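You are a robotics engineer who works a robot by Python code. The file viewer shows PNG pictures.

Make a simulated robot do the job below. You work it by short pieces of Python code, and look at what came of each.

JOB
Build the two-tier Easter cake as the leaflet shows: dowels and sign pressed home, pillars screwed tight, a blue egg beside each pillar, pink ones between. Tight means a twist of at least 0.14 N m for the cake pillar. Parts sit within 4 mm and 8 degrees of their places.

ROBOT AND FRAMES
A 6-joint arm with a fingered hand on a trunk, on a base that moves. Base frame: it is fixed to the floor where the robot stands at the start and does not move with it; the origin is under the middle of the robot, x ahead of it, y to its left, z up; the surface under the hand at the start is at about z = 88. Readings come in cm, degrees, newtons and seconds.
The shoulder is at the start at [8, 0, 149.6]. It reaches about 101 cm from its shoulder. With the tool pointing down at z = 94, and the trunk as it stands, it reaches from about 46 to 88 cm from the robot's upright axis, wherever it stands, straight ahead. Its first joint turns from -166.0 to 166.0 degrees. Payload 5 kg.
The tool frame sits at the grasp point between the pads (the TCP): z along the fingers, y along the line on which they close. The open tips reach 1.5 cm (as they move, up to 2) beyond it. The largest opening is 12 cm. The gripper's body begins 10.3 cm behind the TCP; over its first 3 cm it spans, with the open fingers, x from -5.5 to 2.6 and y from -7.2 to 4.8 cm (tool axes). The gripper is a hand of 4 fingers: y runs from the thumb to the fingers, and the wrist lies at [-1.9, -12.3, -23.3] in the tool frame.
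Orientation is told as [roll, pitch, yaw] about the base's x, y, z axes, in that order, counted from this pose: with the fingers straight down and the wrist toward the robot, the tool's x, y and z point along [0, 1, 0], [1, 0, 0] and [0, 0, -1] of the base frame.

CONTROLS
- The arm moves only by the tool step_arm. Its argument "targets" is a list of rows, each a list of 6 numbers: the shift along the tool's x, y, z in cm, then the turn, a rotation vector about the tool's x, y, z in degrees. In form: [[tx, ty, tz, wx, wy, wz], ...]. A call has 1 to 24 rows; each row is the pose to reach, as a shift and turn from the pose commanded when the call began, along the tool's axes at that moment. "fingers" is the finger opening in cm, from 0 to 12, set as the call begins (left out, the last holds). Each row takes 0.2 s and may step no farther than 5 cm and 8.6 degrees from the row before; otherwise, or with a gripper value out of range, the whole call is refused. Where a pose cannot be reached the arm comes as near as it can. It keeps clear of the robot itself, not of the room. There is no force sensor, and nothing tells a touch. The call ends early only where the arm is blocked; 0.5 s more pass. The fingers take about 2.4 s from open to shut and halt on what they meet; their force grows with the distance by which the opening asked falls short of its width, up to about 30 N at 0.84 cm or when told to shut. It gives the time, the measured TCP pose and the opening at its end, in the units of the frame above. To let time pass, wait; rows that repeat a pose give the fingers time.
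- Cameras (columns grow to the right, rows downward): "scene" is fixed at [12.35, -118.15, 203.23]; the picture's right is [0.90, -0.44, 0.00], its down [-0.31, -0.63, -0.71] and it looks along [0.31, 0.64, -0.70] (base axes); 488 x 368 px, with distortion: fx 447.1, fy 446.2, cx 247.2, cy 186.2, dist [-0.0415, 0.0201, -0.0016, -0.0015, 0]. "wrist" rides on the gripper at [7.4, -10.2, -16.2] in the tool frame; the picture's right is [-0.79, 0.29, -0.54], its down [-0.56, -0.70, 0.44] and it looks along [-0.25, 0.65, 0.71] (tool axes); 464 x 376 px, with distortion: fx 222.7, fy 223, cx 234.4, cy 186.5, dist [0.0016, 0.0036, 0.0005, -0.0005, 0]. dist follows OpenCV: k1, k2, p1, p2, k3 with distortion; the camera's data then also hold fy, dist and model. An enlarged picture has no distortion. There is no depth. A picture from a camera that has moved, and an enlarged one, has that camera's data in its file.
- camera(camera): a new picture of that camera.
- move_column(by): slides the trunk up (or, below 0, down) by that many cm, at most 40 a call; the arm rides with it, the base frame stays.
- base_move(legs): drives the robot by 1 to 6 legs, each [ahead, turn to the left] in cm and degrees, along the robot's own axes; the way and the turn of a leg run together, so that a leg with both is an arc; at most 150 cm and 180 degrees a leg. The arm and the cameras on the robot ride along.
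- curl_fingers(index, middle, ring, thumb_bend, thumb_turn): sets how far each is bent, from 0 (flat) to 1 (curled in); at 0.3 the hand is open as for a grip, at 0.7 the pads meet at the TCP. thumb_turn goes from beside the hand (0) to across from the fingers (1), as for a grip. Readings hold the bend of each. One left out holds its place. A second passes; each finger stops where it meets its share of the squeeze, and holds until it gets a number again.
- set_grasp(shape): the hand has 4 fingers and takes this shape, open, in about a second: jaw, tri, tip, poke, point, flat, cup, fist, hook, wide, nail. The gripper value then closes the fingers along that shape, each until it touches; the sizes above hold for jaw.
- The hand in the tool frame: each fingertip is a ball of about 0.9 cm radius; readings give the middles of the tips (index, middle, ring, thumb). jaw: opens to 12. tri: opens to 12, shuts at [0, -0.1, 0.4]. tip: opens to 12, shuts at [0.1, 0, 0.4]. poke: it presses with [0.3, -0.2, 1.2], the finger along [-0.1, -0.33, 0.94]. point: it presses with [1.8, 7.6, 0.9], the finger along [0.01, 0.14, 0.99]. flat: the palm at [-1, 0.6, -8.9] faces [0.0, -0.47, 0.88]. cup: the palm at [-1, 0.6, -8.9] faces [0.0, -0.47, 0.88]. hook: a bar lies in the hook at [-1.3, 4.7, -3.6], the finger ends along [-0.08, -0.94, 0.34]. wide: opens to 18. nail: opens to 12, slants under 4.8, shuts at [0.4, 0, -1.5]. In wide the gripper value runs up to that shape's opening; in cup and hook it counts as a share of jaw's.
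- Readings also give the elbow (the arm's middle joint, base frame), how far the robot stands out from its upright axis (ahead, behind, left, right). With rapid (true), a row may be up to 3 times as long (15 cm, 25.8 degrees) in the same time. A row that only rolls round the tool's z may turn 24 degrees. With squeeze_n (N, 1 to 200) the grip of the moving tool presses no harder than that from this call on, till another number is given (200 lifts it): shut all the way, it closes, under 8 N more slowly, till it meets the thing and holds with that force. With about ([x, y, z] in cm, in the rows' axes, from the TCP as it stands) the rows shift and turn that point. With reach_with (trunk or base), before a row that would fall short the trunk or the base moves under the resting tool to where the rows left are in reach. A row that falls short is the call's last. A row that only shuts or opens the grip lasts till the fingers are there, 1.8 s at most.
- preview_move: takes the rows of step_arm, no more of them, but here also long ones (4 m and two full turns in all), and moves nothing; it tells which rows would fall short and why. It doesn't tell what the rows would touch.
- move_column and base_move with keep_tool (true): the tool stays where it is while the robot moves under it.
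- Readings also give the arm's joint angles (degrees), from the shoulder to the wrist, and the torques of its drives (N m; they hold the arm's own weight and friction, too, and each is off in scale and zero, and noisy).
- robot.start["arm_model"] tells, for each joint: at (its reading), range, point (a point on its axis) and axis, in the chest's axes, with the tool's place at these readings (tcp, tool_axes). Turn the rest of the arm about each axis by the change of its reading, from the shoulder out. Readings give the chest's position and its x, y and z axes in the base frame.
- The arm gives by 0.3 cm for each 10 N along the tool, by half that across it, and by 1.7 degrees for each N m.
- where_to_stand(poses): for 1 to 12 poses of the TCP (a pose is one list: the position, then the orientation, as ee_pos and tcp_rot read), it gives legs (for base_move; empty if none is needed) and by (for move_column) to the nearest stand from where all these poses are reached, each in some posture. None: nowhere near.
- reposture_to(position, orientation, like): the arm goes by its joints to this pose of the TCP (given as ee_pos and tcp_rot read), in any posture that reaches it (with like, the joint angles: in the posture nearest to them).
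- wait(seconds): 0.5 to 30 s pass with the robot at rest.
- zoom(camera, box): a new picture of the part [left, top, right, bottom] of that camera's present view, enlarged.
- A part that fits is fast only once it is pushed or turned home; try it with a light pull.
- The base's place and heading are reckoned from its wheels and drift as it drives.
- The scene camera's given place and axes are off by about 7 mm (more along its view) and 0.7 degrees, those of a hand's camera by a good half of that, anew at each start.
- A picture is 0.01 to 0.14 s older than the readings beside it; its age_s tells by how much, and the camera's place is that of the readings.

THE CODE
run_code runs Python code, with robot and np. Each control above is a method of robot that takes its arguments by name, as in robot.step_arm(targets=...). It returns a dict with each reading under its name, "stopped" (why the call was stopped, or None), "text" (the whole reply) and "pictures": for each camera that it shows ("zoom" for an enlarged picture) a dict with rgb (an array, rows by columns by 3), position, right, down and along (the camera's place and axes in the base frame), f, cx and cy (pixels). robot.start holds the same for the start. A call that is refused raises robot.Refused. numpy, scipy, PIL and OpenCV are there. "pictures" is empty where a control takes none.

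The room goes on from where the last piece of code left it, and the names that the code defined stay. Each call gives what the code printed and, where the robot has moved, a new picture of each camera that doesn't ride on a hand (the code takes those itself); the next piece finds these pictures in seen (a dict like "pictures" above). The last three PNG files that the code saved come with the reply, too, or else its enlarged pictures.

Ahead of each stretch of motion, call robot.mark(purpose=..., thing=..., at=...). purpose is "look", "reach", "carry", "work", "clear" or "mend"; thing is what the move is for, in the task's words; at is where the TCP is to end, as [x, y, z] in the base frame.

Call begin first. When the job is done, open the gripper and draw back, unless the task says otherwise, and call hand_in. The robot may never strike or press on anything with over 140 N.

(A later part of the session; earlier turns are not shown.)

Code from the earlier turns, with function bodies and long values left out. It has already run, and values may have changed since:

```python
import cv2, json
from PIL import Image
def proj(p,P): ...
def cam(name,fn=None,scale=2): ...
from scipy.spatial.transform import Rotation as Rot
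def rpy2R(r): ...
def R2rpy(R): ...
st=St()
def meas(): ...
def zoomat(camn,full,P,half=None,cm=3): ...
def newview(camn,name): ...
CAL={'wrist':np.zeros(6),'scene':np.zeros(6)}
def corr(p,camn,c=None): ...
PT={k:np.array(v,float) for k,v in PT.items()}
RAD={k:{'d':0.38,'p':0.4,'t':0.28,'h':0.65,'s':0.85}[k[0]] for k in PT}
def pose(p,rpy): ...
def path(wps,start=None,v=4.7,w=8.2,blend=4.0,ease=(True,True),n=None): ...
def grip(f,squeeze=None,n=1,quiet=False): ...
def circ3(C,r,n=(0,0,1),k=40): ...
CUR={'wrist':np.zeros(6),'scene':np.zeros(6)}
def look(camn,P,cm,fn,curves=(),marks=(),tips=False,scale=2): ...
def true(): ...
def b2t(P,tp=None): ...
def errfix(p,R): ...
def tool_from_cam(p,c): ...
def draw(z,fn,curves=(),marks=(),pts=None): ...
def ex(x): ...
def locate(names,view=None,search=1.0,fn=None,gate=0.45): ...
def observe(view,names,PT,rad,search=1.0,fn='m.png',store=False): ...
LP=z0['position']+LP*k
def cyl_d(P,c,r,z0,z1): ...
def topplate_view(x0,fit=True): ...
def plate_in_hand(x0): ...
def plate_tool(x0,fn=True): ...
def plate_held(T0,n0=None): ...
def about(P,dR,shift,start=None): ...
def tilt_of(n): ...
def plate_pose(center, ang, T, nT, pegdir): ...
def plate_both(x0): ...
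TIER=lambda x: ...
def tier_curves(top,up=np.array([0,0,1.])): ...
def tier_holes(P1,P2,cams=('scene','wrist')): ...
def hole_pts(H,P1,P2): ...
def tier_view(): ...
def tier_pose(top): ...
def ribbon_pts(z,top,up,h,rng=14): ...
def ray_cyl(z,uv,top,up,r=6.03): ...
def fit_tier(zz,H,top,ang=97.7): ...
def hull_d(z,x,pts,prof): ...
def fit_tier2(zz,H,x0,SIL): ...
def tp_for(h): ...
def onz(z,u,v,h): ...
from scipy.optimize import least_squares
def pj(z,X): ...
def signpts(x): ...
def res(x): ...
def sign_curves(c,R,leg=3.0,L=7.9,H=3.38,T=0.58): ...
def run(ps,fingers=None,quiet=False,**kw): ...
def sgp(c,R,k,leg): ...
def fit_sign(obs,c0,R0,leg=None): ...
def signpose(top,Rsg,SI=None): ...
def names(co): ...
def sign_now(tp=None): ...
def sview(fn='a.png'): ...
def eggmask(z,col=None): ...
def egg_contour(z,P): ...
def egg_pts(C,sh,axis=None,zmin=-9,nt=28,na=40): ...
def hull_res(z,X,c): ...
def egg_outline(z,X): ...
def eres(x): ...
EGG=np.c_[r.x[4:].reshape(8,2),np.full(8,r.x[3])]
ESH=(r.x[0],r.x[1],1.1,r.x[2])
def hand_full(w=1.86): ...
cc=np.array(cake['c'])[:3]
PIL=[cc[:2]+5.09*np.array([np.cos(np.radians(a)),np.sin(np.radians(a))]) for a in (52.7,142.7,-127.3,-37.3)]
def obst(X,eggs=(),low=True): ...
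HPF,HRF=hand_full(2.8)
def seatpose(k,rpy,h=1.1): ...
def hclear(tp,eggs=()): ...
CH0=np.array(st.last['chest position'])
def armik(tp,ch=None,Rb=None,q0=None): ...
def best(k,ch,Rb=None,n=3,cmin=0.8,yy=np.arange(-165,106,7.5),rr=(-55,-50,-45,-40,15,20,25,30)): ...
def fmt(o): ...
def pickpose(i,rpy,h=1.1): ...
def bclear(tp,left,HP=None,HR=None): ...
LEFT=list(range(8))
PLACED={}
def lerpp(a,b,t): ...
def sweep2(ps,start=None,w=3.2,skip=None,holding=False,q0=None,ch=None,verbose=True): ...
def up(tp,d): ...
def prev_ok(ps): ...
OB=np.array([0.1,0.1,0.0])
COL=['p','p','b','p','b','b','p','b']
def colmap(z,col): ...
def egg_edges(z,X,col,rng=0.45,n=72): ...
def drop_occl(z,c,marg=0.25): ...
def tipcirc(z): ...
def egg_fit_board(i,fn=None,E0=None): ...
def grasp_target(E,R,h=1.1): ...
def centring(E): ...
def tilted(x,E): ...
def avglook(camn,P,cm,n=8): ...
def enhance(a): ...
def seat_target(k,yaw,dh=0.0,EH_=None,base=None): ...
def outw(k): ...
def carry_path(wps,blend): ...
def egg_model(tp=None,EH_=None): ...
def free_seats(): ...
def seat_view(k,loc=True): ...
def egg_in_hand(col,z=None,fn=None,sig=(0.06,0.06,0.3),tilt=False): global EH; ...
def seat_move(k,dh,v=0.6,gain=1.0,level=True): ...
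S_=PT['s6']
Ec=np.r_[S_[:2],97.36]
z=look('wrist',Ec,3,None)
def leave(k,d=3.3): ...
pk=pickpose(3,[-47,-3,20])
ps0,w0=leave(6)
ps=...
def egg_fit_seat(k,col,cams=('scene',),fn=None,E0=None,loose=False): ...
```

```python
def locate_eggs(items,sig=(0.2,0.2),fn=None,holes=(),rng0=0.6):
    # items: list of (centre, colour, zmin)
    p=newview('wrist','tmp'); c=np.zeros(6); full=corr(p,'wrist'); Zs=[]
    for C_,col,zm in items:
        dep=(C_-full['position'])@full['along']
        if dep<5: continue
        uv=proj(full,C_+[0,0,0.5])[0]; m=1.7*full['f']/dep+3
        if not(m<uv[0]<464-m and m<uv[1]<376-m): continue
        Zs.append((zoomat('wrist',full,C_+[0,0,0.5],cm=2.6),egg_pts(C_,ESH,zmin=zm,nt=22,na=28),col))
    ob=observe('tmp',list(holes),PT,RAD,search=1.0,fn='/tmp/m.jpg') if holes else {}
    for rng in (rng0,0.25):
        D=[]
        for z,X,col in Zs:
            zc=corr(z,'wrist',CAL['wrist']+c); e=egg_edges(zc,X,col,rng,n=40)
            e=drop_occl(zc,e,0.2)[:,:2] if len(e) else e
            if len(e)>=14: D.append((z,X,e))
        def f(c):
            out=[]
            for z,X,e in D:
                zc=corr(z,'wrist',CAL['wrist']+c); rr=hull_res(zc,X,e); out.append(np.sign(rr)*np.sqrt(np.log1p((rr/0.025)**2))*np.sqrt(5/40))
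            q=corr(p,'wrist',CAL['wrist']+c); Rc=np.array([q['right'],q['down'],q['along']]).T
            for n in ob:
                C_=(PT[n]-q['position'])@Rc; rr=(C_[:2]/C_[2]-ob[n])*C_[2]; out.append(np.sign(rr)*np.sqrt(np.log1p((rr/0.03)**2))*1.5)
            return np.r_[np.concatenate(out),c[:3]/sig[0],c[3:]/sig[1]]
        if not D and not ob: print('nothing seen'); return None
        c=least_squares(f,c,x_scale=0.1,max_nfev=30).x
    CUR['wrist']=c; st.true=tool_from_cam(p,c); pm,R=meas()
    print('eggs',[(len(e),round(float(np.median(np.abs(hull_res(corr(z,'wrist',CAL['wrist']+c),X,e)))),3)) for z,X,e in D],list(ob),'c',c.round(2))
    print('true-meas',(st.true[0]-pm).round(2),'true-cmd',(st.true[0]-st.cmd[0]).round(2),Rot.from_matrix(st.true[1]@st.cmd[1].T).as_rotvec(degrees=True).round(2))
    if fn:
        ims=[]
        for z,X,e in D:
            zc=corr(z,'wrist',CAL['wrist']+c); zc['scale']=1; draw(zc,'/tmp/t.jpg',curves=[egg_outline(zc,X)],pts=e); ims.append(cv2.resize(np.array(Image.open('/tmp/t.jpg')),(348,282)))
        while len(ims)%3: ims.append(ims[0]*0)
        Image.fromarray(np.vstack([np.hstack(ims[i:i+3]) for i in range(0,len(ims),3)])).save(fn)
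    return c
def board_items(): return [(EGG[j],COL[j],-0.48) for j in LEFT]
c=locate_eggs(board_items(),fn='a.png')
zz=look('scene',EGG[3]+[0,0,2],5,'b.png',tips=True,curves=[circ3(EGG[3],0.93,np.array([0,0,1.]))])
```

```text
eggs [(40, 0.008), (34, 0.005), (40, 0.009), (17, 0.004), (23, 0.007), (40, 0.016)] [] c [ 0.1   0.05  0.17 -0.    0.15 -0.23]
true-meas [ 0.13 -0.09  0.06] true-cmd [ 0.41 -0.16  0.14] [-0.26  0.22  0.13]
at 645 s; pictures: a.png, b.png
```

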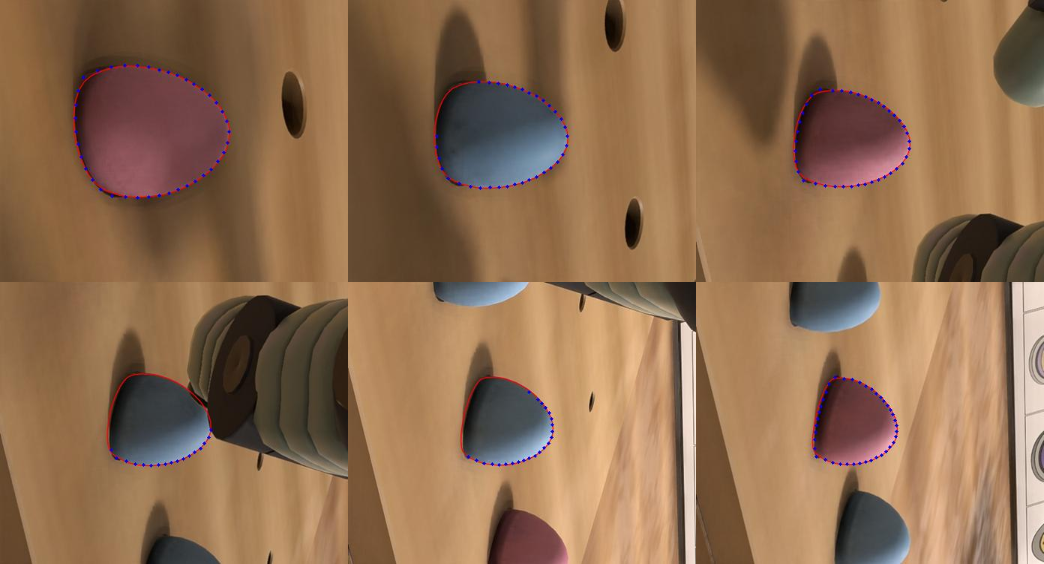

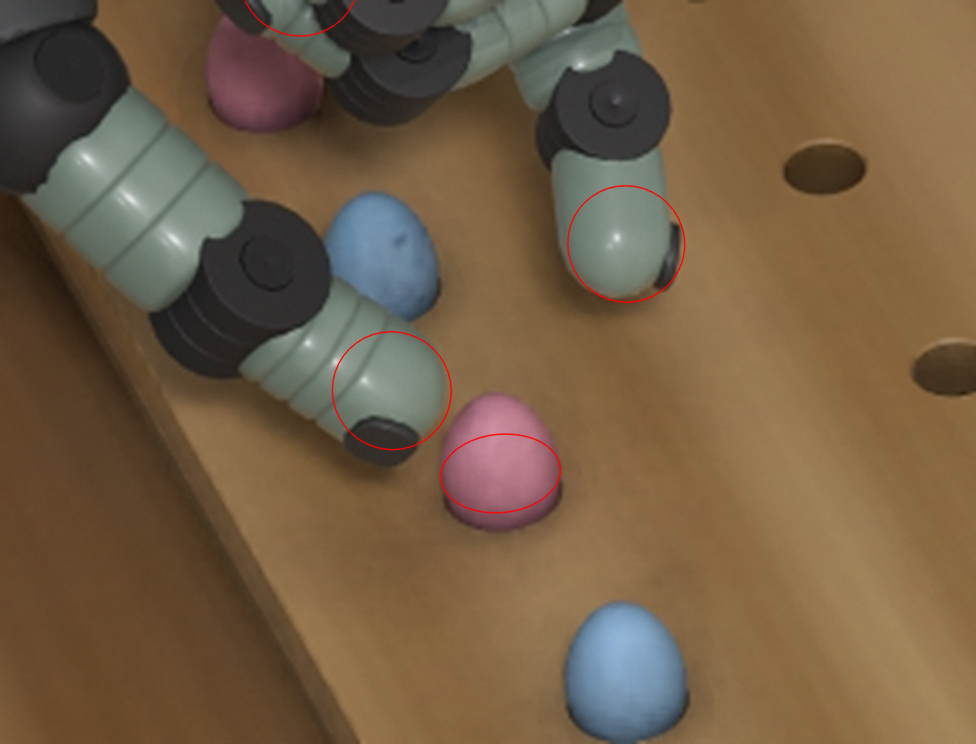

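```python
EIN=np.array([0.07,-0.10,0.40])
tg=errfix(*grasp_target(EGG[3]+[0.03,0,0],rpy2R([-47,-3,20]),h=1.08))
run(path([tg],v=1.6)+[tg])
c=locate_eggs(board_items(),rng0=0.45); d=centring(EGG[3])
zz=look('scene',EGG[3]+[0,0,1],4,'b.png',tips=True)
z=look('wrist',EGG[3]+[0,0,0.5],3,None); draw(z,'a.png',curves=[egg_outline(z,egg_pts(EGG[3],ESH,zmin=-0.48))]+tipcirc(z))
```

```text
t 646.2 pos [48.06, 7.1, 91.19] rot [-46.7, -3.0, 20.0] w 2.9 | err [0.28 0.12 0.07] [0.02 0.32 0.15]
   tips [[0.0, 2.26, 0.49], [-1.16, -0.37, -5.58], [-3.27, -0.77, -6.51], [-0.14, -2.38, 0.29]] q [-60.6, 8.4, 0.0, 84.6, -58.5, -85.3, 25.5] tau [-0.26, 13.39, 0.81, 7.38, -0.91, 0.09, 0.29]
eggs [(40, 0.007), (32, 0.005), (34, 0.014), (23, 0.007), (40, 0.01)] [] c [ 0.14  0.13  0.16 -0.02  0.09 -0.09]
true-meas [ 0.15 -0.1   0.1 ] true-cmd [0.42 0.01 0.17] [-0.04  0.26  0.23]
pinch middle - egg: along 0.14 across 0.06; balls over board 1.23 1.22
at 646 s; pictures: scene, b.png, a.png
```

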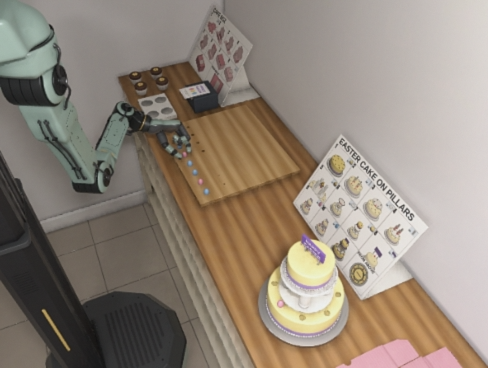

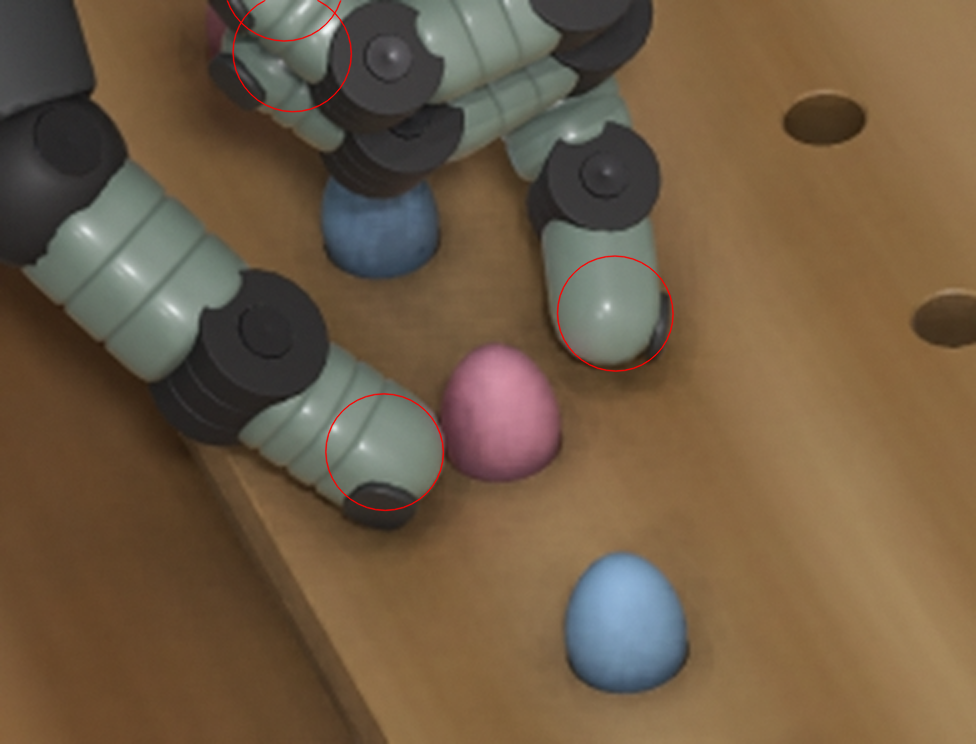

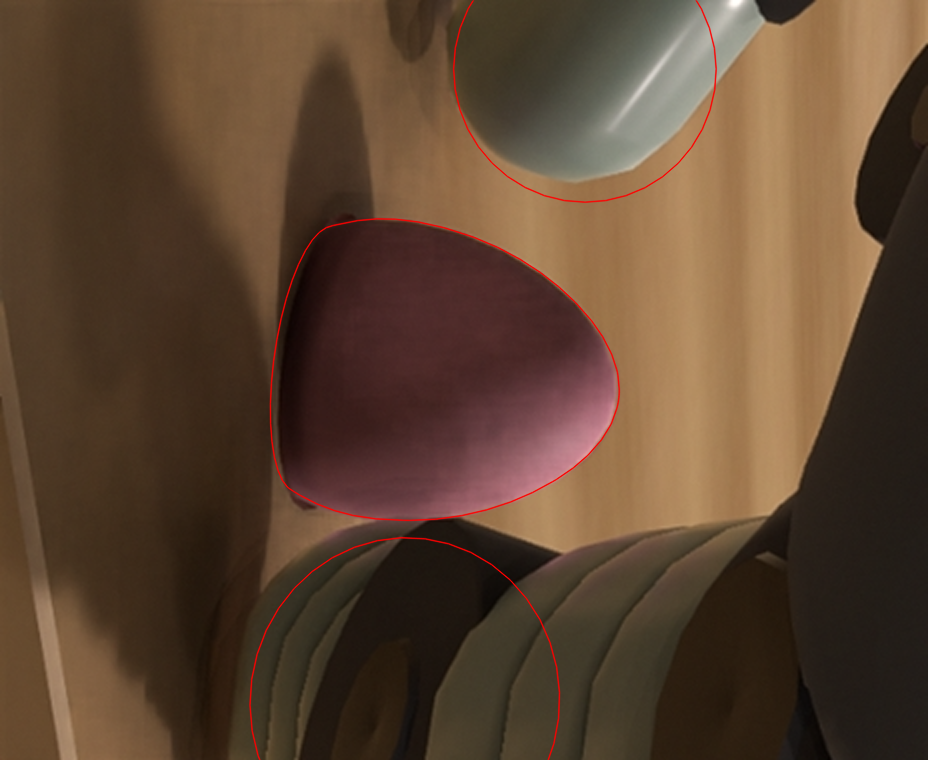

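```python
run([up(st.cmd,[0,0,-0.1])]*3,fingers=0.8,squeeze_n=6)
LEFT.remove(3)
c=locate_eggs(board_items(),rng0=0.45); tp=true()
EH=(b2t(EGG[3],tp),tp[1].T@np.array([0,0,1.]))
zz=look('scene',EGG[3]+[0,0,1],4,'b.png',curves=[egg_outline(zz,egg_pts(EGG[3],ESH,zmin=-0.48))])
z=look('wrist',EGG[3]+[0,0,0.5],3,None); draw(z,'a.png',curves=[egg_outline(z,egg_pts(EGG[3],ESH,zmin=-0.48))])
```

```text
t 647.7 pos [48.03, 7.14, 91.18] rot [-46.7, -3.1, 19.9] w 1.4 | err [0.25 0.16 0.16] [0.06 0.23 0.05]
   tips [[0.19, 1.52, 0.52], [-1.16, -0.39, -6.71], [-3.3, -0.73, -7.55], [-0.08, -1.59, 0.33]] q [-60.7, 8.4, 0.0, 84.5, -58.7, -85.2, 25.8] tau [-0.6, 12.44, 1.71, 7.03, -0.48, 0.06, 0.31]
eggs [(40, 0.006), (34, 0.005), (21, 0.003), (24, 0.008), (40, 0.011)] [] c [ 0.01  0.06  0.15  0.08  0.04 -0.09]
true-meas [ 0.15 -0.12  0.1 ] true-cmd [0.39 0.04 0.25] [0.02 0.04 0.25]
at 648 s; pictures: scene, b.png, a.png
```

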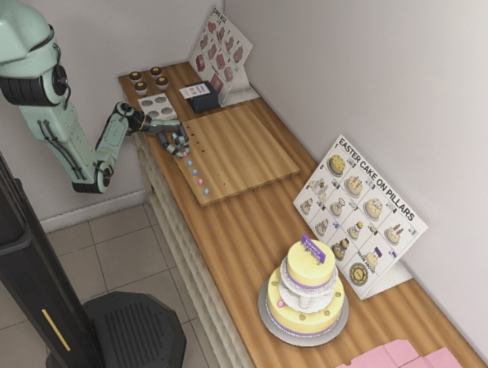

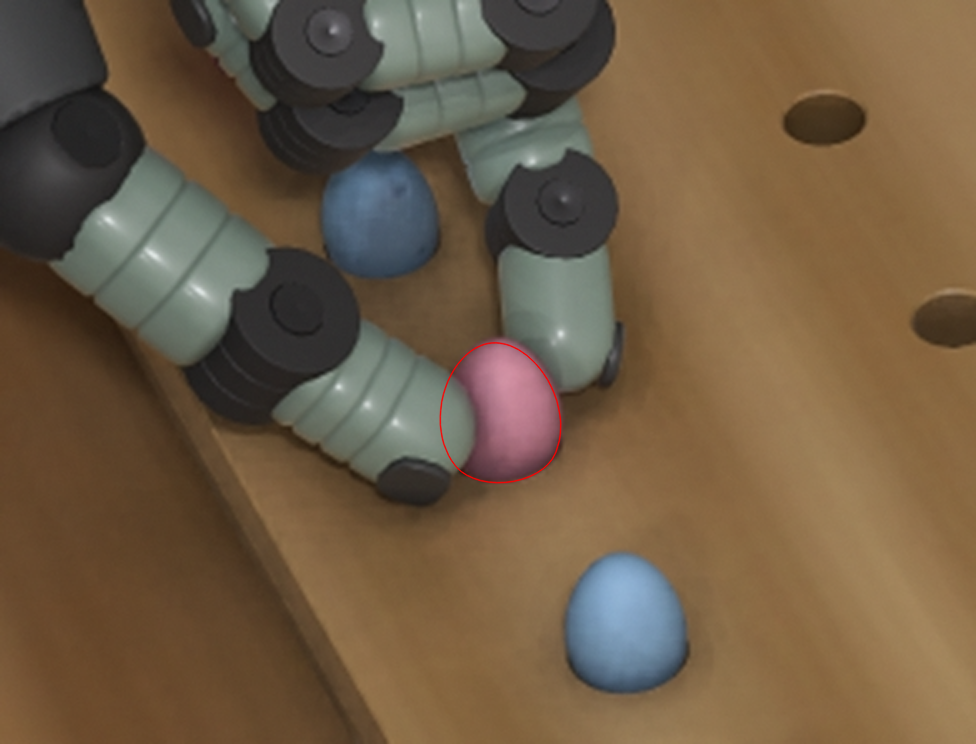

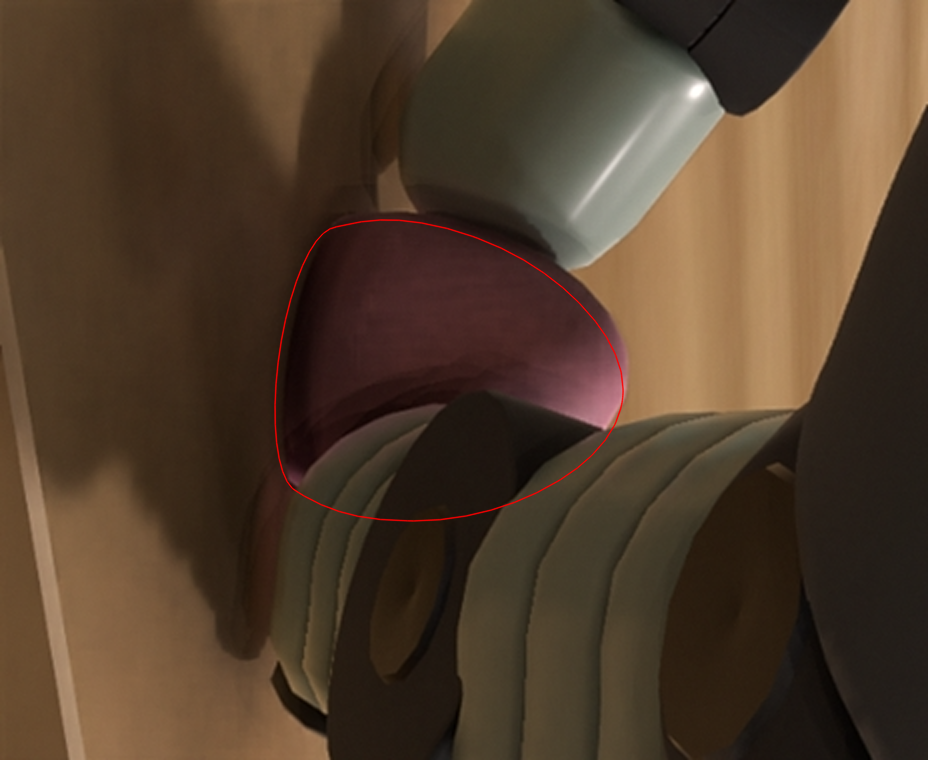

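```python
sp=seat_target(0,20,0,base=(-47,-3)); print(sp[0],R2rpy(sp[1]))
for dh in (0,0.5,1.3,2): print(dh,round(hclear(up(sp,[0,0,dh]),list(PLACED.values())),2),end='; ')
OC=np.array([0.15,0.05,0.0])
for xm in (54,57,60):
    ps=carry_path([up(st.cmd,[0.5,-1.5,6]),pose([xm,-18,100],[-47,-3,20]),up(sp,outw(0)*5+[0,0,2.2]),up(sp,np.array([0,0,1.2])-OC)],[3,8,2.5])
    o,q=sweep2(ps,w=1.5,holding=True); print(o[:,3].round(0),o[:,0].round(1))
    if prev_ok(ps): break
```

```text
[ 55.83116357 -57.72254344  98.30342031] [-46.80087198  -3.26362964  19.98912095]
0 1.39; 0.5 1.46; 1.3 1.34; 2 1.34; rows 18 cake 1.3@17 board 1.4@0 ikerr 0.01 margin 25@10 arm 14.8 maxdq 10 elbow z 109 q [ 41.   4. 104.  21. -52. -82.]
[29. 28. 26. 28. 32. 35. 32. 29. 27. 26. 25. 25. 27. 29. 32. 35. 40. 43.] [ 1.4  2.1  3.9  7.   7.9  8.5  9.   9.5  9.9 10.3 11.8 11.9 12.  12.
  8.8  5.3  3.1  1.3]
every row is in reach
at 648 s; pictures: scene
```

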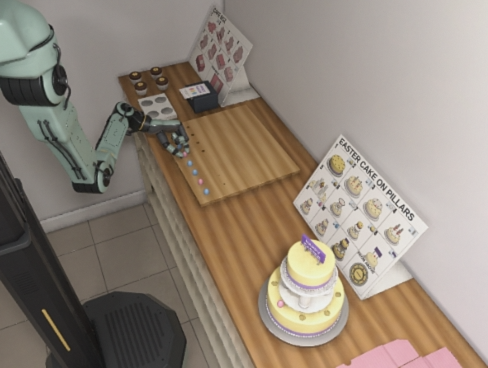

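```python
robot.mark(purpose='carry',thing='pink egg',at=sp[0].round(1).tolist())
run(ps+[ps[-1]])
Z=seat_view(0); w=cam('wrist','c.png')
```

```text
t 652.0 pos [55.82, -57.82, 99.42] rot [-46.7, -2.9, 19.9] w 1.34 | err [ 0.14 -0.05 -0.08] [-0.03  0.38 -0.08]
   tips [[0.13, 1.33, 0.53], [-1.11, -0.41, -6.45], [-3.24, -0.55, -7.38], [-0.08, -1.59, 0.33]] q [41.2, 3.8, 0.0, 104.3, 20.5, -52.4, -81.0] tau [-1.37, 14.66, 1.14, 8.94, 0.7, 1.37, 0.26]
pnp [ 0.11 -0.   -0.07 -0.    0.08  0.01] {'s1': 0.4, 's7': 0.1}
true-meas [0.03 0.11 0.12] true-cmd [0.17 0.06 0.04] [ 0.09  0.3  -0.1 ]
egg - seat [0.01 0.01 1.24] axis [ 0.3 -0.1]
at 652 s; pictures: scene, a.png, b.png, c.png
```

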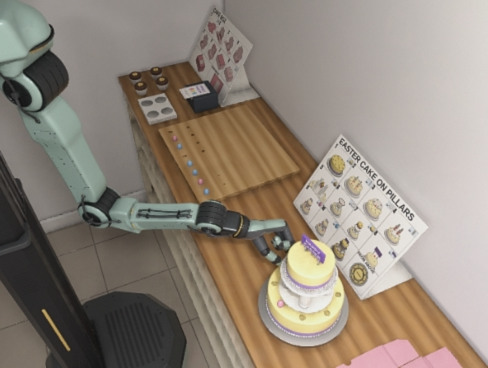

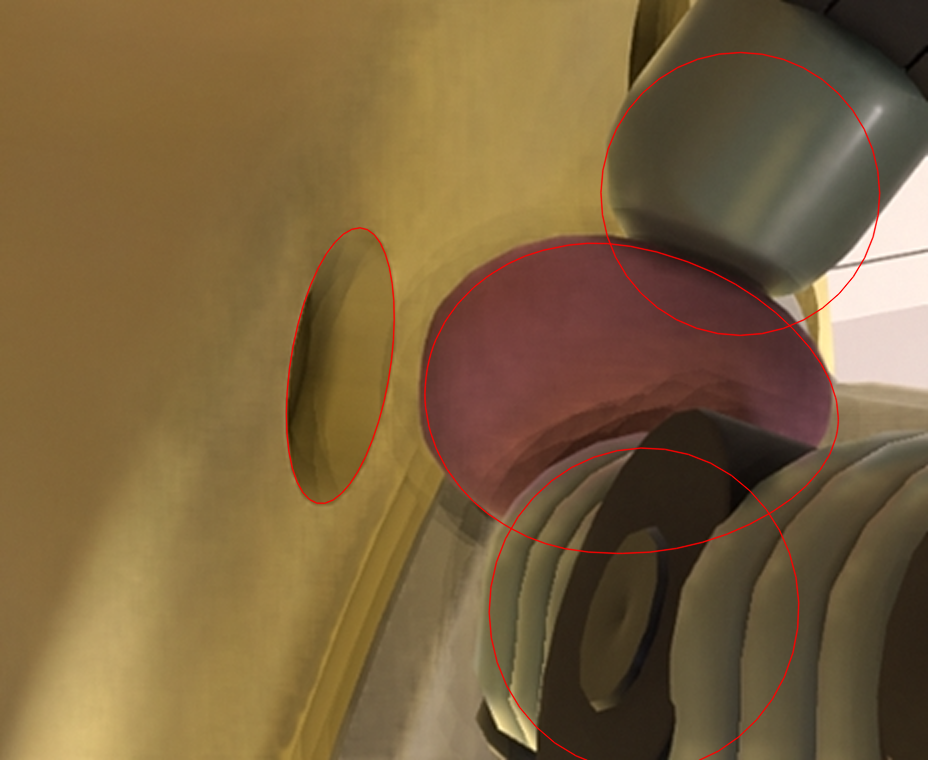

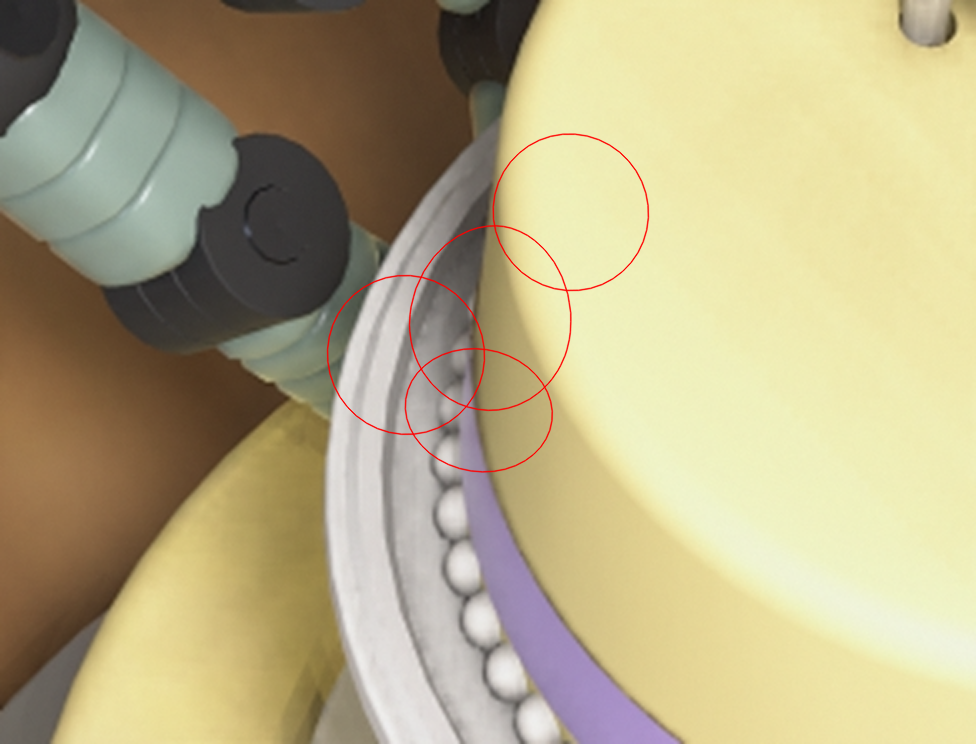

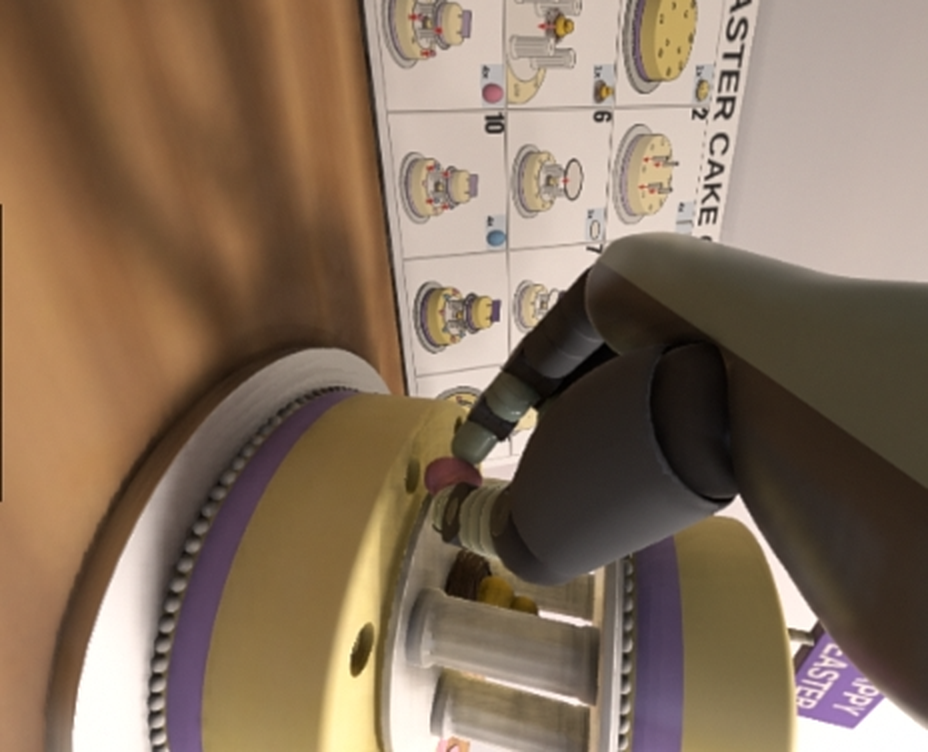

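```python
z=Z[0]; Ec,Ea=egg_model(); tp=true()
u=tp[1][:,1]-Ea*(tp[1][:,1]@Ea); u/=np.linalg.norm(u); v=np.cross(Ea,u)
c=drop_occl(z,egg_edges(z,egg_pts(Ec,ESH,axis=Ea),'p',0.3,n=140),0.15)[:,:2]
def mod(x):
    a_=Ea+np.radians(x[3])*u+np.radians(x[4])*v; a_/=np.linalg.norm(a_); return egg_pts(Ec+x[0]*u+x[1]*v+x[2]*Ea,(ESH[0],ESH[1],x[5],ESH[3]),axis=a_,zmin=-x[6],nt=60)
def f(x):
    rr=hull_res(z,mod(x),c); return np.r_[np.sign(rr)*np.sqrt(np.log1p((rr/0.02)**2))/np.sqrt(len(c)/20),x[:3]/[0.06,0.06,0.2],x[3:5]/8,(x[5]-1.2)/0.2,(x[6]-1.08)/0.1]
r=least_squares(f,[0,0,0,0,0,1.2,1.08],x_scale=[.1,.1,.1,3,3,.1,.1]); print(r.x.round(2),np.median(np.abs(hull_res(z,mod(r.x),c))))
draw(z,'a.png',curves=[egg_outline(z,mod(r.x))],pts=c)
```

```text
[ 0.04  0.02 -0.06  3.74 -0.82  1.11  0.98] 0.004579942022842477
at 652 s; pictures: a.png
```

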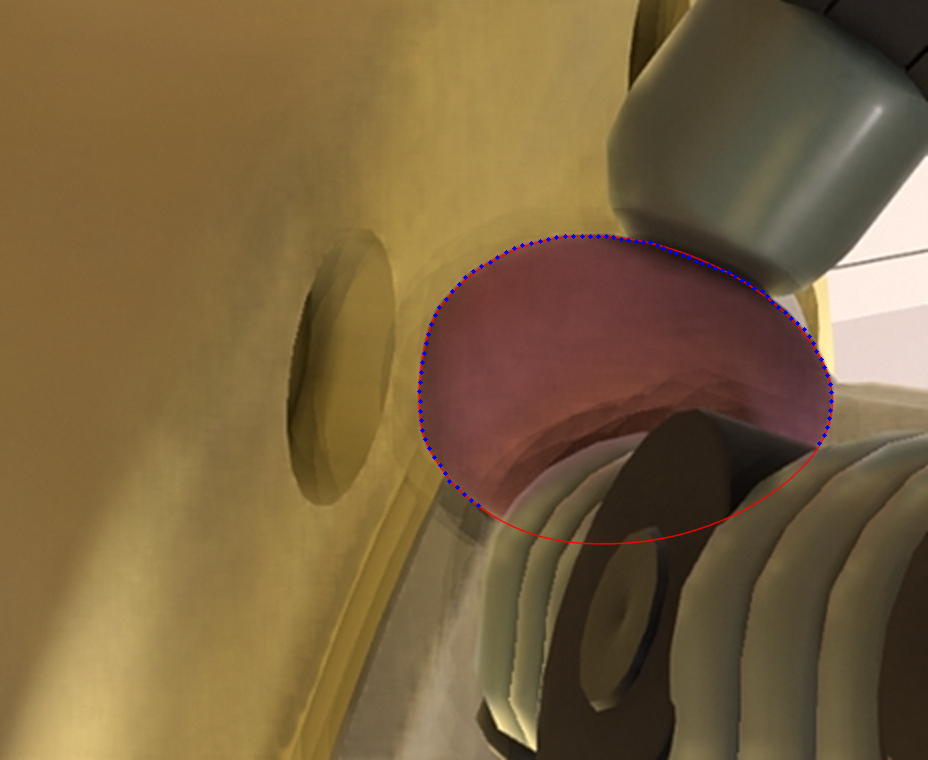

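```python
ESH=(ESH[0],ESH[1],1.11,ESH[3])
_egg_pts0=egg_pts
def egg_pts(C,sh,axis=None,zmin=-0.98,nt=28,na=40): return _egg_pts0(C,sh,axis,zmin,nt,na)
egg_in_hand('p',Z[0],tilt=True)
def set_down(k,dh=0.06,level=True):
    tg=seat_move(k,dh,level=level); h0=st.cmd[0][2]-tg[0][2]
    run([up(tg,[0,0,0.6*h0]),up(tg,[0,0,0.22*h0]),tg,tg])
set_down(0)
Z=seat_view(0); egg_in_hand('p',Z[0],tilt=True); print((egg_model()[0]-PT['s0']-[0,0,0.48]).round(2))
```

```text
in hand: shift along 0.03 across 0.02 up -0.06 tilt 3.4 -0.4 pts 47 res 0.005
t 653.0 pos [55.85, -57.72, 98.31] rot [-47.4, -6.6, 19.9] w 1.36 | err [ 0.27  0.11 -0.08] [-0.09  0.36 -0.14]
   tips [[0.22, 1.41, 0.47], [-1.04, -0.46, -6.42], [-3.23, -0.7, -7.31], [-0.16, -1.53, 0.29]] q [42.6, 2.3, 0.0, 102.3, 26.1, -47.3, -84.5] tau [-1.21, 13.9, 1.62, 9.75, 0.87, 1.33, 0.2]
pnp [ 0.1   0.04 -0.01 -0.01  0.03 -0.02] {'s7': 0.1}
true-meas [-0.11  0.03  0.18] true-cmd [0.16 0.14 0.1 ] [-0.08  0.21 -0.2 ]
egg - seat [-0.01  0.08  0.13] axis [-0.1  0.2]
in hand: shift along -0.01 across -0.01 up 0.01 tilt -0.6 1.1 pts 41 res 0.007
[-0.01  0.07  0.15]
at 653 s; pictures: scene, a.png, b.png
```

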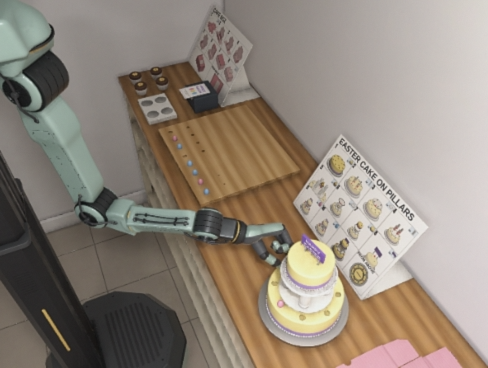

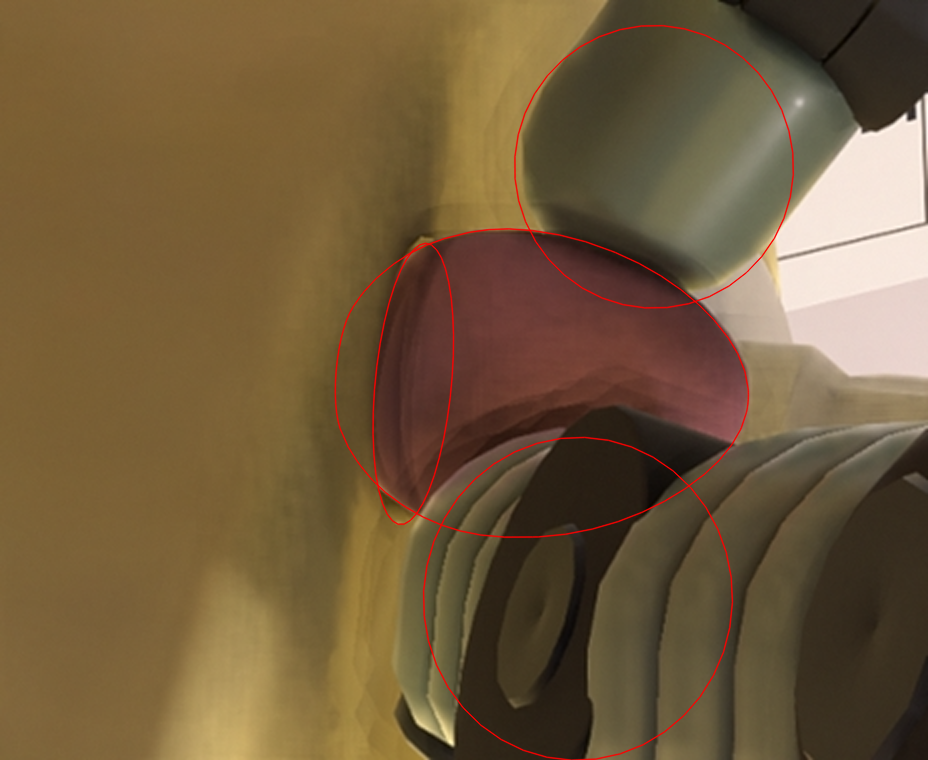

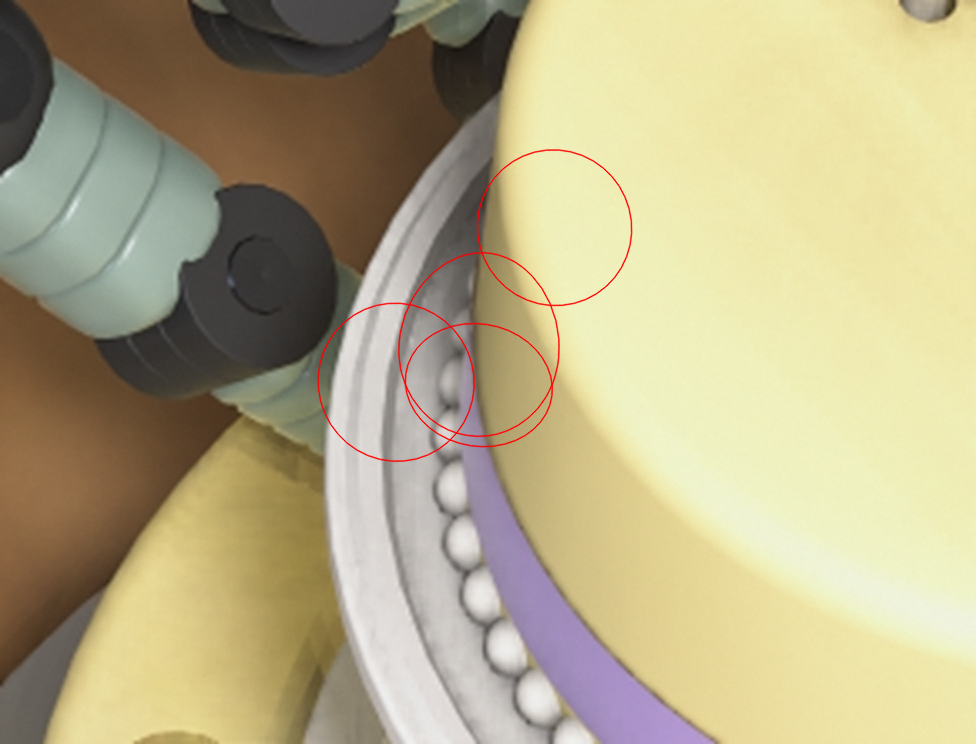

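```python
def release(k,dz=-0.1,col='p'):
    if abs(dz)>0.01: run([up(st.cmd,[0,0,dz])],quiet=True)
    robot.mark(purpose='clear',thing=('pink' if col=='p' else 'blue')+' egg',at=(st.cmd[0]+outw(k)*3.3+[0,0,4]).round(1).tolist())
    grip(2.8,6)
    fs=[s_ for s_ in free_seats() if s_!='s%d'%k]
    if fs: locate(fs,fn='/tmp/m.jpg')
    S_=PT['s%d'%k]; Ec=np.r_[S_[:2],97.33]
    z=look('wrist',Ec,3,None); draw(z,'a.png',curves=[egg_outline(z,egg_pts(Ec,ESH,zmin=-0.45)),circ3(S_,0.86,np.array([0,0,1.]))])
    PLACED[k]=Ec
release(0)
```

```text
t 655.2 pos [55.84, -57.88, 98.38] rot [-47.6, -6.7, 19.9] w 3.08 | err [ 0.26 -0.05  0.09] [-0.24  0.19 -0.17]
   tips [[0.14, 2.37, 0.46], [-1.17, -0.51, -5.71], [-3.32, -0.83, -6.59], [-0.09, -2.41, 0.25]] q [42.6, 2.3, 0.0, 102.2, 26.1, -47.1, -84.7] tau [0.03, 12.53, 1.93, 9.51, 0.68, 0.78, 0.36]
pnp [ 0.13  0.03 -0.   -0.01  0.03 -0.02] {'s7': 0.1}
true-meas [-0.02  0.01  0.  ] true-cmd [ 0.24 -0.04  0.1 ] [-0.18  0.26 -0.18]
at 655 s; pictures: scene, a.png
```

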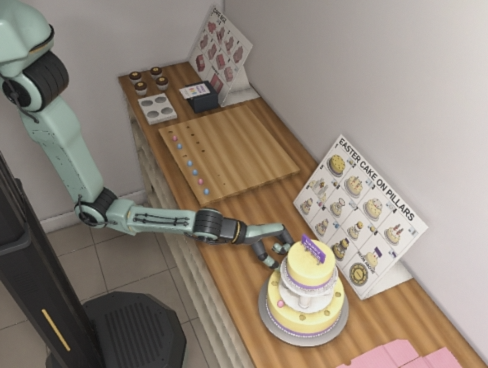

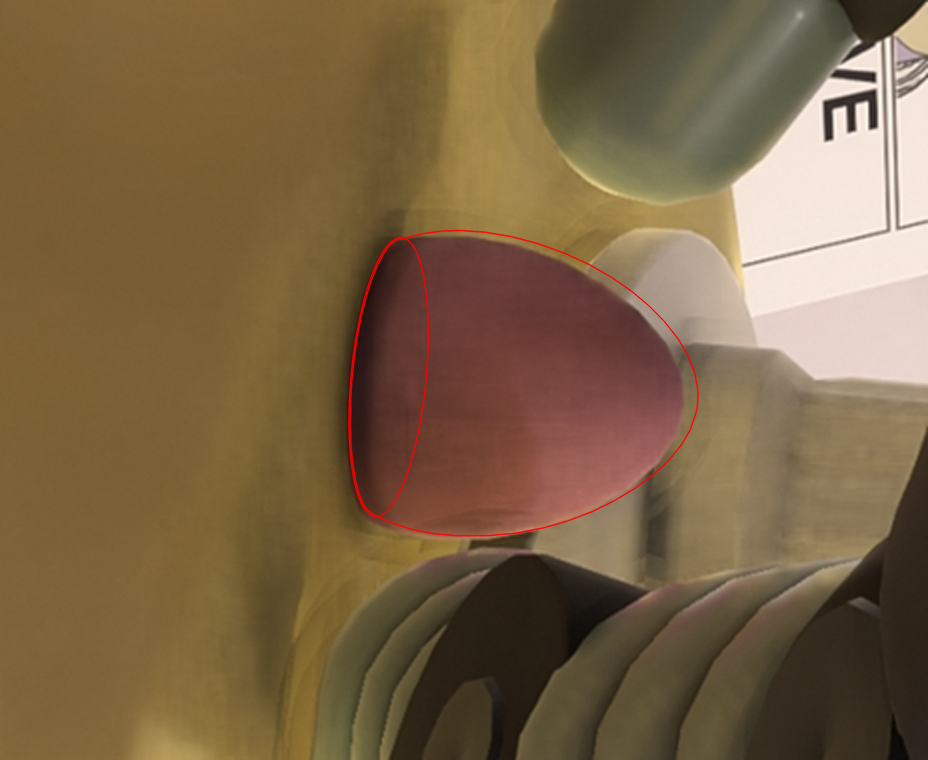

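```python
PLACED[0][2]=97.25; PLACED[6][2]=97.25
def leafd(X):
    a=(X-LP[0])@(LP[1]-LP[0])/np.sum((LP[1]-LP[0])**2); b=(X-LP[0])@(LP[3]-LP[0])/np.sum((LP[3]-LP[0])**2)
    F=LP[0]+np.outer(np.clip(a,0,1),LP[1]-LP[0])+np.outer(np.clip(b,0,1),LP[3]-LP[0]); return np.linalg.norm(X-F,axis=1)
for ro in (-42,-47,-52):
    for ya in (-40,-47,-54,-61):
        tp=seatpose(2,[ro,-3,ya],1.2); X=tp[0]+HPF@tp[1].T
        plate=(np.minimum(cyl_d(X,cc,7.55,105.1,105.85),cyl_d(X,cc,6.35,105.5,111.7))-HRF).min(); pil=min((cyl_d(X,p,1.5,97,105.2)-HRF).min() for p in PIL); lf=leafd(X)-HRF
        s_=''
        for by in (-20.8,-48):
            q,e,m,ac,W=armik(tp,np.array([CH0[0],by,CH0[2]])); s_+=' | e%.1f m%d arm%.0f q3 %d'%(e,m,ac,q[2])
        print(ro,ya,'plate %.1f pillar %.1f leaflet %.1f (sphere %d of %d)'%(plate,pil,lf.min(),lf.argmin(),len(lf)),s_)
# leaflet check from this wrist view
z=look('wrist',LP.mean(0),60,'a.png',curves=[np.r_[LP,LP[:1]]]+[np.array([LP[3]+(LP[2]-LP[3])*t for t in np.linspace(0,1,20)])])
```

```text
-42 -40 plate 0.7 pillar 1.3 leaflet 6.7 (sphere 12 of 107)  | e0.0 m51 arm10 q3 53 | e0.0 m26 arm8 q3 70
-42 -47 plate 0.8 pillar 1.7 leaflet 6.4 (sphere 91 of 107)  | e0.0 m41 arm11 q3 43 | e0.0 m22 arm8 q3 63
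-42 -54 plate 0.8 pillar 1.9 leaflet 5.7 (sphere 103 of 107)  | e0.0 m27 arm11 q3 29 | e0.0 m19 arm8 q3 55
-42 -61 plate 0.9 pillar 2.1 leaflet 3.7 (sphere 103 of 107)  | e1.3 m24 arm10 q3 26 | e0.0 m16 arm8 q3 46
-47 -40 plate 1.1 pillar 1.4 leaflet 6.1 (sphere 91 of 107)  | e0.0 m46 arm11 q3 48 | e0.0 m26 arm9 q3 65
-47 -47 plate 1.2 pillar 1.8 leaflet 5.6 (sphere 91 of 107)  | e0.0 m33 arm11 q3 35 | e0.0 m22 arm9 q3 57
-47 -54 plate 1.3 pillar 1.9 leaflet 4.4 (sphere 103 of 107)  | e0.5 m17 arm10 q3 19 | e0.0 m18 arm9 q3 47
-47 -61 plate 1.4 pillar 2.1 leaflet 2.4 (sphere 103 of 107)  | e2.7 m22 arm10 q3 24 | e0.0 m16 arm7 q3 34
-52 -40 plate 1.5 pillar 1.5 leaflet 5.3 (sphere 91 of 107)  | e0.0 m40 arm12 q3 42 | e0.0 m25 arm10 q3 59
-52 -47 plate 1.6 pillar 1.8 leaflet 4.8 (sphere 91 of 107)  | e0.0 m20 arm9 q3 22 | e0.0 m21 arm9 q3 49
-52 -54 plate 1.7 pillar 2.0 leaflet 3.2 (sphere 103 of 107)  | e1.9 m22 arm9 q3 24 | e0.0 m18 arm7 q3 36
-52 -61 plate 1.8 pillar 2.1 leaflet 1.1 (sphere 103 of 107)  | e4.0 m22 arm10 q3 24 | e0.3 m14 arm6 q3 16
Traceback (most recent call last):
  File "code259", line 14, in <module>
    z=look('wrist',LP.mean(0),60,'a.png',curves=[np.r_[LP,LP[:1]]]+[np.array([LP[3]+(LP[2]-LP[3])*t for t in np.linspace(0,1,20)])])
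  File "code29", line 15, in look
    full=corr(cam(camn),camn,c); z=corr(zoomat(camn,full,P,half=max(20,full['f']*cm/np.linalg.norm(np.array(P)-full['position']))),camn,c)
                                        ~~~~~~^^^^^^^^^^^^^^^^^^^^^^^^^^^^^^^^^^^^^^^^^^^^^^^^^^^^^^^^^^^^^^^^^^^^^^^^^^^^^^^^^^^^
  File "code11", line 10, in zoomat
    return zoom(camn,[int(round(u-hw)),int(round(v-hh)),int(round(u+hw)),int(round(v+hh))])
  File "code2", line 3, in zoom
    r=robot.zoom(camera=cam,box=box); p=r['pictures']['zoom']
Refused: -201 is not a number from 0 to 464
at 655 s; pictures: none, as the robot has not moved
```

```python
z=corr(cam('wrist'),'wrist'); z['scale']=2
edge=lambda a,b:np.array([a+(b-a)*t for t in np.linspace(0,1,30)])
draw(z,'a.png',curves=[edge(LP[3],LP[2]),edge(LP[0],LP[1]),edge(LP[1],LP[2])])
pk=pickpose(6,[-47,-3,10])
def leaveB(k):
    ps=path([up(st.cmd,[0,0,1.3]+outw(k)*0.9)],v=1.2,ease=(True,False)); return ps,up(st.cmd,outw(k)*5+[0,0,3.0])
ps0,w0=leaveB(0)
OB=np.array([0.35,0.0,0.1])
for xm in (54,57,60):
    ps=ps0+path([w0,pose([xm,-28,100],[-47,-3,15]),up(pk,[0.7,-2,5.5]),up(pk,np.array([0,0,2.6])-OB)],start=ps0[-1],ease=(False,True),blend=[2.5,8,2])
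    o,q=sweep2(ps,w=3.0,skip=6); print(o[:,3].round(0),o[:,0].round(1))
    if prev_ok(ps): break
```

```text
rows 14 cake 0.5@0 board 3.8@12 ikerr 0.01 margin 26@6 arm 14.1 maxdq 12 elbow z 109 q [-46.  -5. 104. -58. -85.  18.]
[43. 42. 35. 31. 28. 26. 26. 26. 27. 29. 32. 33. 30. 30.] [ 0.5  0.5  1.3  5.   9.2 12.1 11.9 11.6 11.1  9.1  8.1  7.2  5.3  3.9]
every row is in reach
at 655 s; pictures: scene, a.png
```

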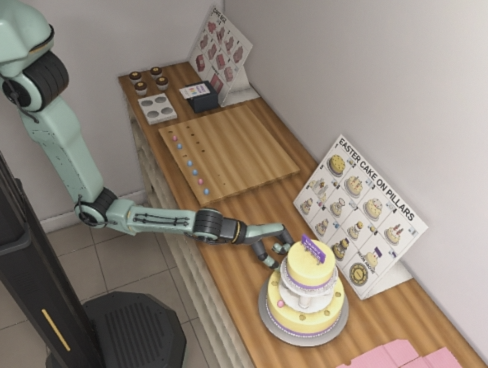

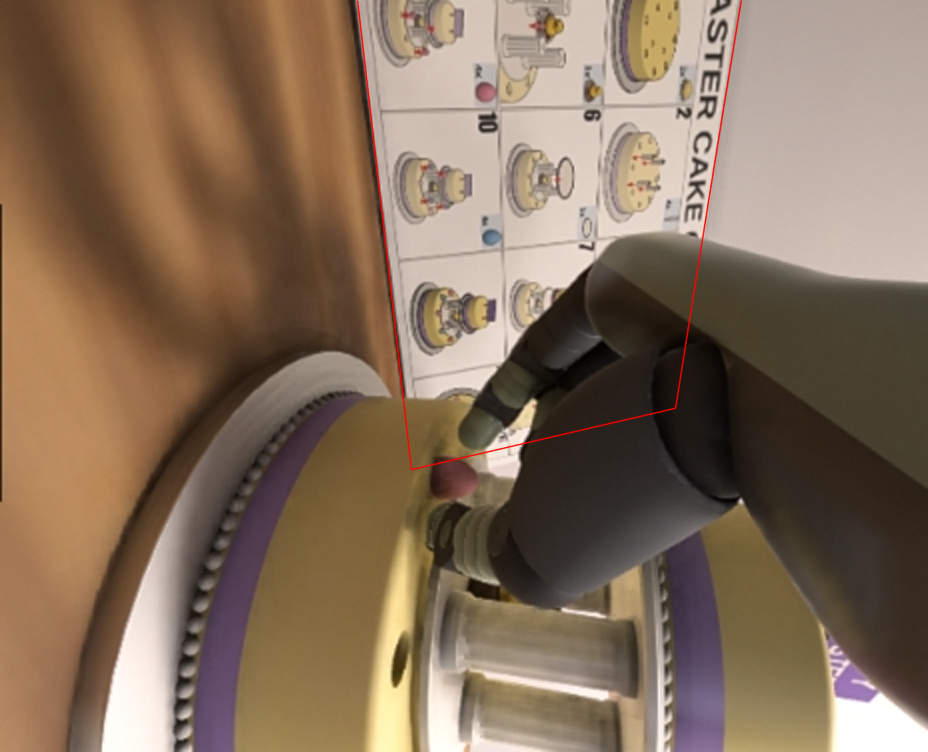

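```python
def leaveB(k):
    o_=st.cmd[1][:,0]*[1,1,0]; o_/=np.linalg.norm(o_); o_*=np.sign(o_@outw(k))
    ps=path([up(st.cmd,[0,0,1.4]+o_*0.9)],v=1.2,ease=(True,False)); return ps,up(st.cmd,(o_+outw(k))/2*5+[0,0,3.0])
ps0,w0=leaveB(0)
ps=ps0+path([w0,pose([54,-28,100],[-47,-3,15]),up(pk,[0.7,-2,5.5]),up(pk,np.array([0,0,2.6])-OB)],start=ps0[-1],ease=(False,True),blend=[2.5,8,2])
o,q=sweep2(ps,w=3.0,skip=6); assert prev_ok(ps)
robot.mark(purpose='reach',thing='pink egg',at=pk[0].round(1).tolist())
run(ps+[ps[-1]])
c=locate_eggs(board_items(),fn='a.png'); d=centring(EGG[6])
zz=look('scene',EGG[6]+[0,0,2],5,'b.png',tips=True,curves=[circ3(EGG[6],0.93,np.array([0,0,1.]))])
```

```text
rows 14 cake 0.5@0 board 3.8@12 ikerr 0.01 margin 25@6 arm 14.1 maxdq 12 elbow z 109 q [-46.  -5. 104. -58. -85.  18.]
every row is in reach
t 658.6 pos [48.24, -9.23, 93.79] rot [-47.0, -3.0, 9.9] w 2.87 | err [0.24 0.13 0.01] [ 0.   0.  -0.1]
   tips [[0.14, 2.37, 0.46], [-1.14, -0.51, -5.62], [-3.32, -0.83, -6.59], [0.12, -2.44, 0.39]] q [-46.4, -4.8, 0.0, 104.2, -57.7, -85.3, 17.9] tau [-0.39, 9.03, 2.04, 9.16, -1.38, 0.22, 0.27]
eggs [(32, 0.006), (27, 0.004), (40, 0.012)] [] c [ 0.08  0.08  0.11  0.02  0.07 -0.06]
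true-meas [-0.01 -0.09  0.12] true-cmd [0.23 0.04 0.13] [-0.09 -0.04 -0.11]
pinch middle - egg: along -0.04 across 0.09; balls over board 3.77 3.58
at 659 s; pictures: scene, a.png, b.png
```

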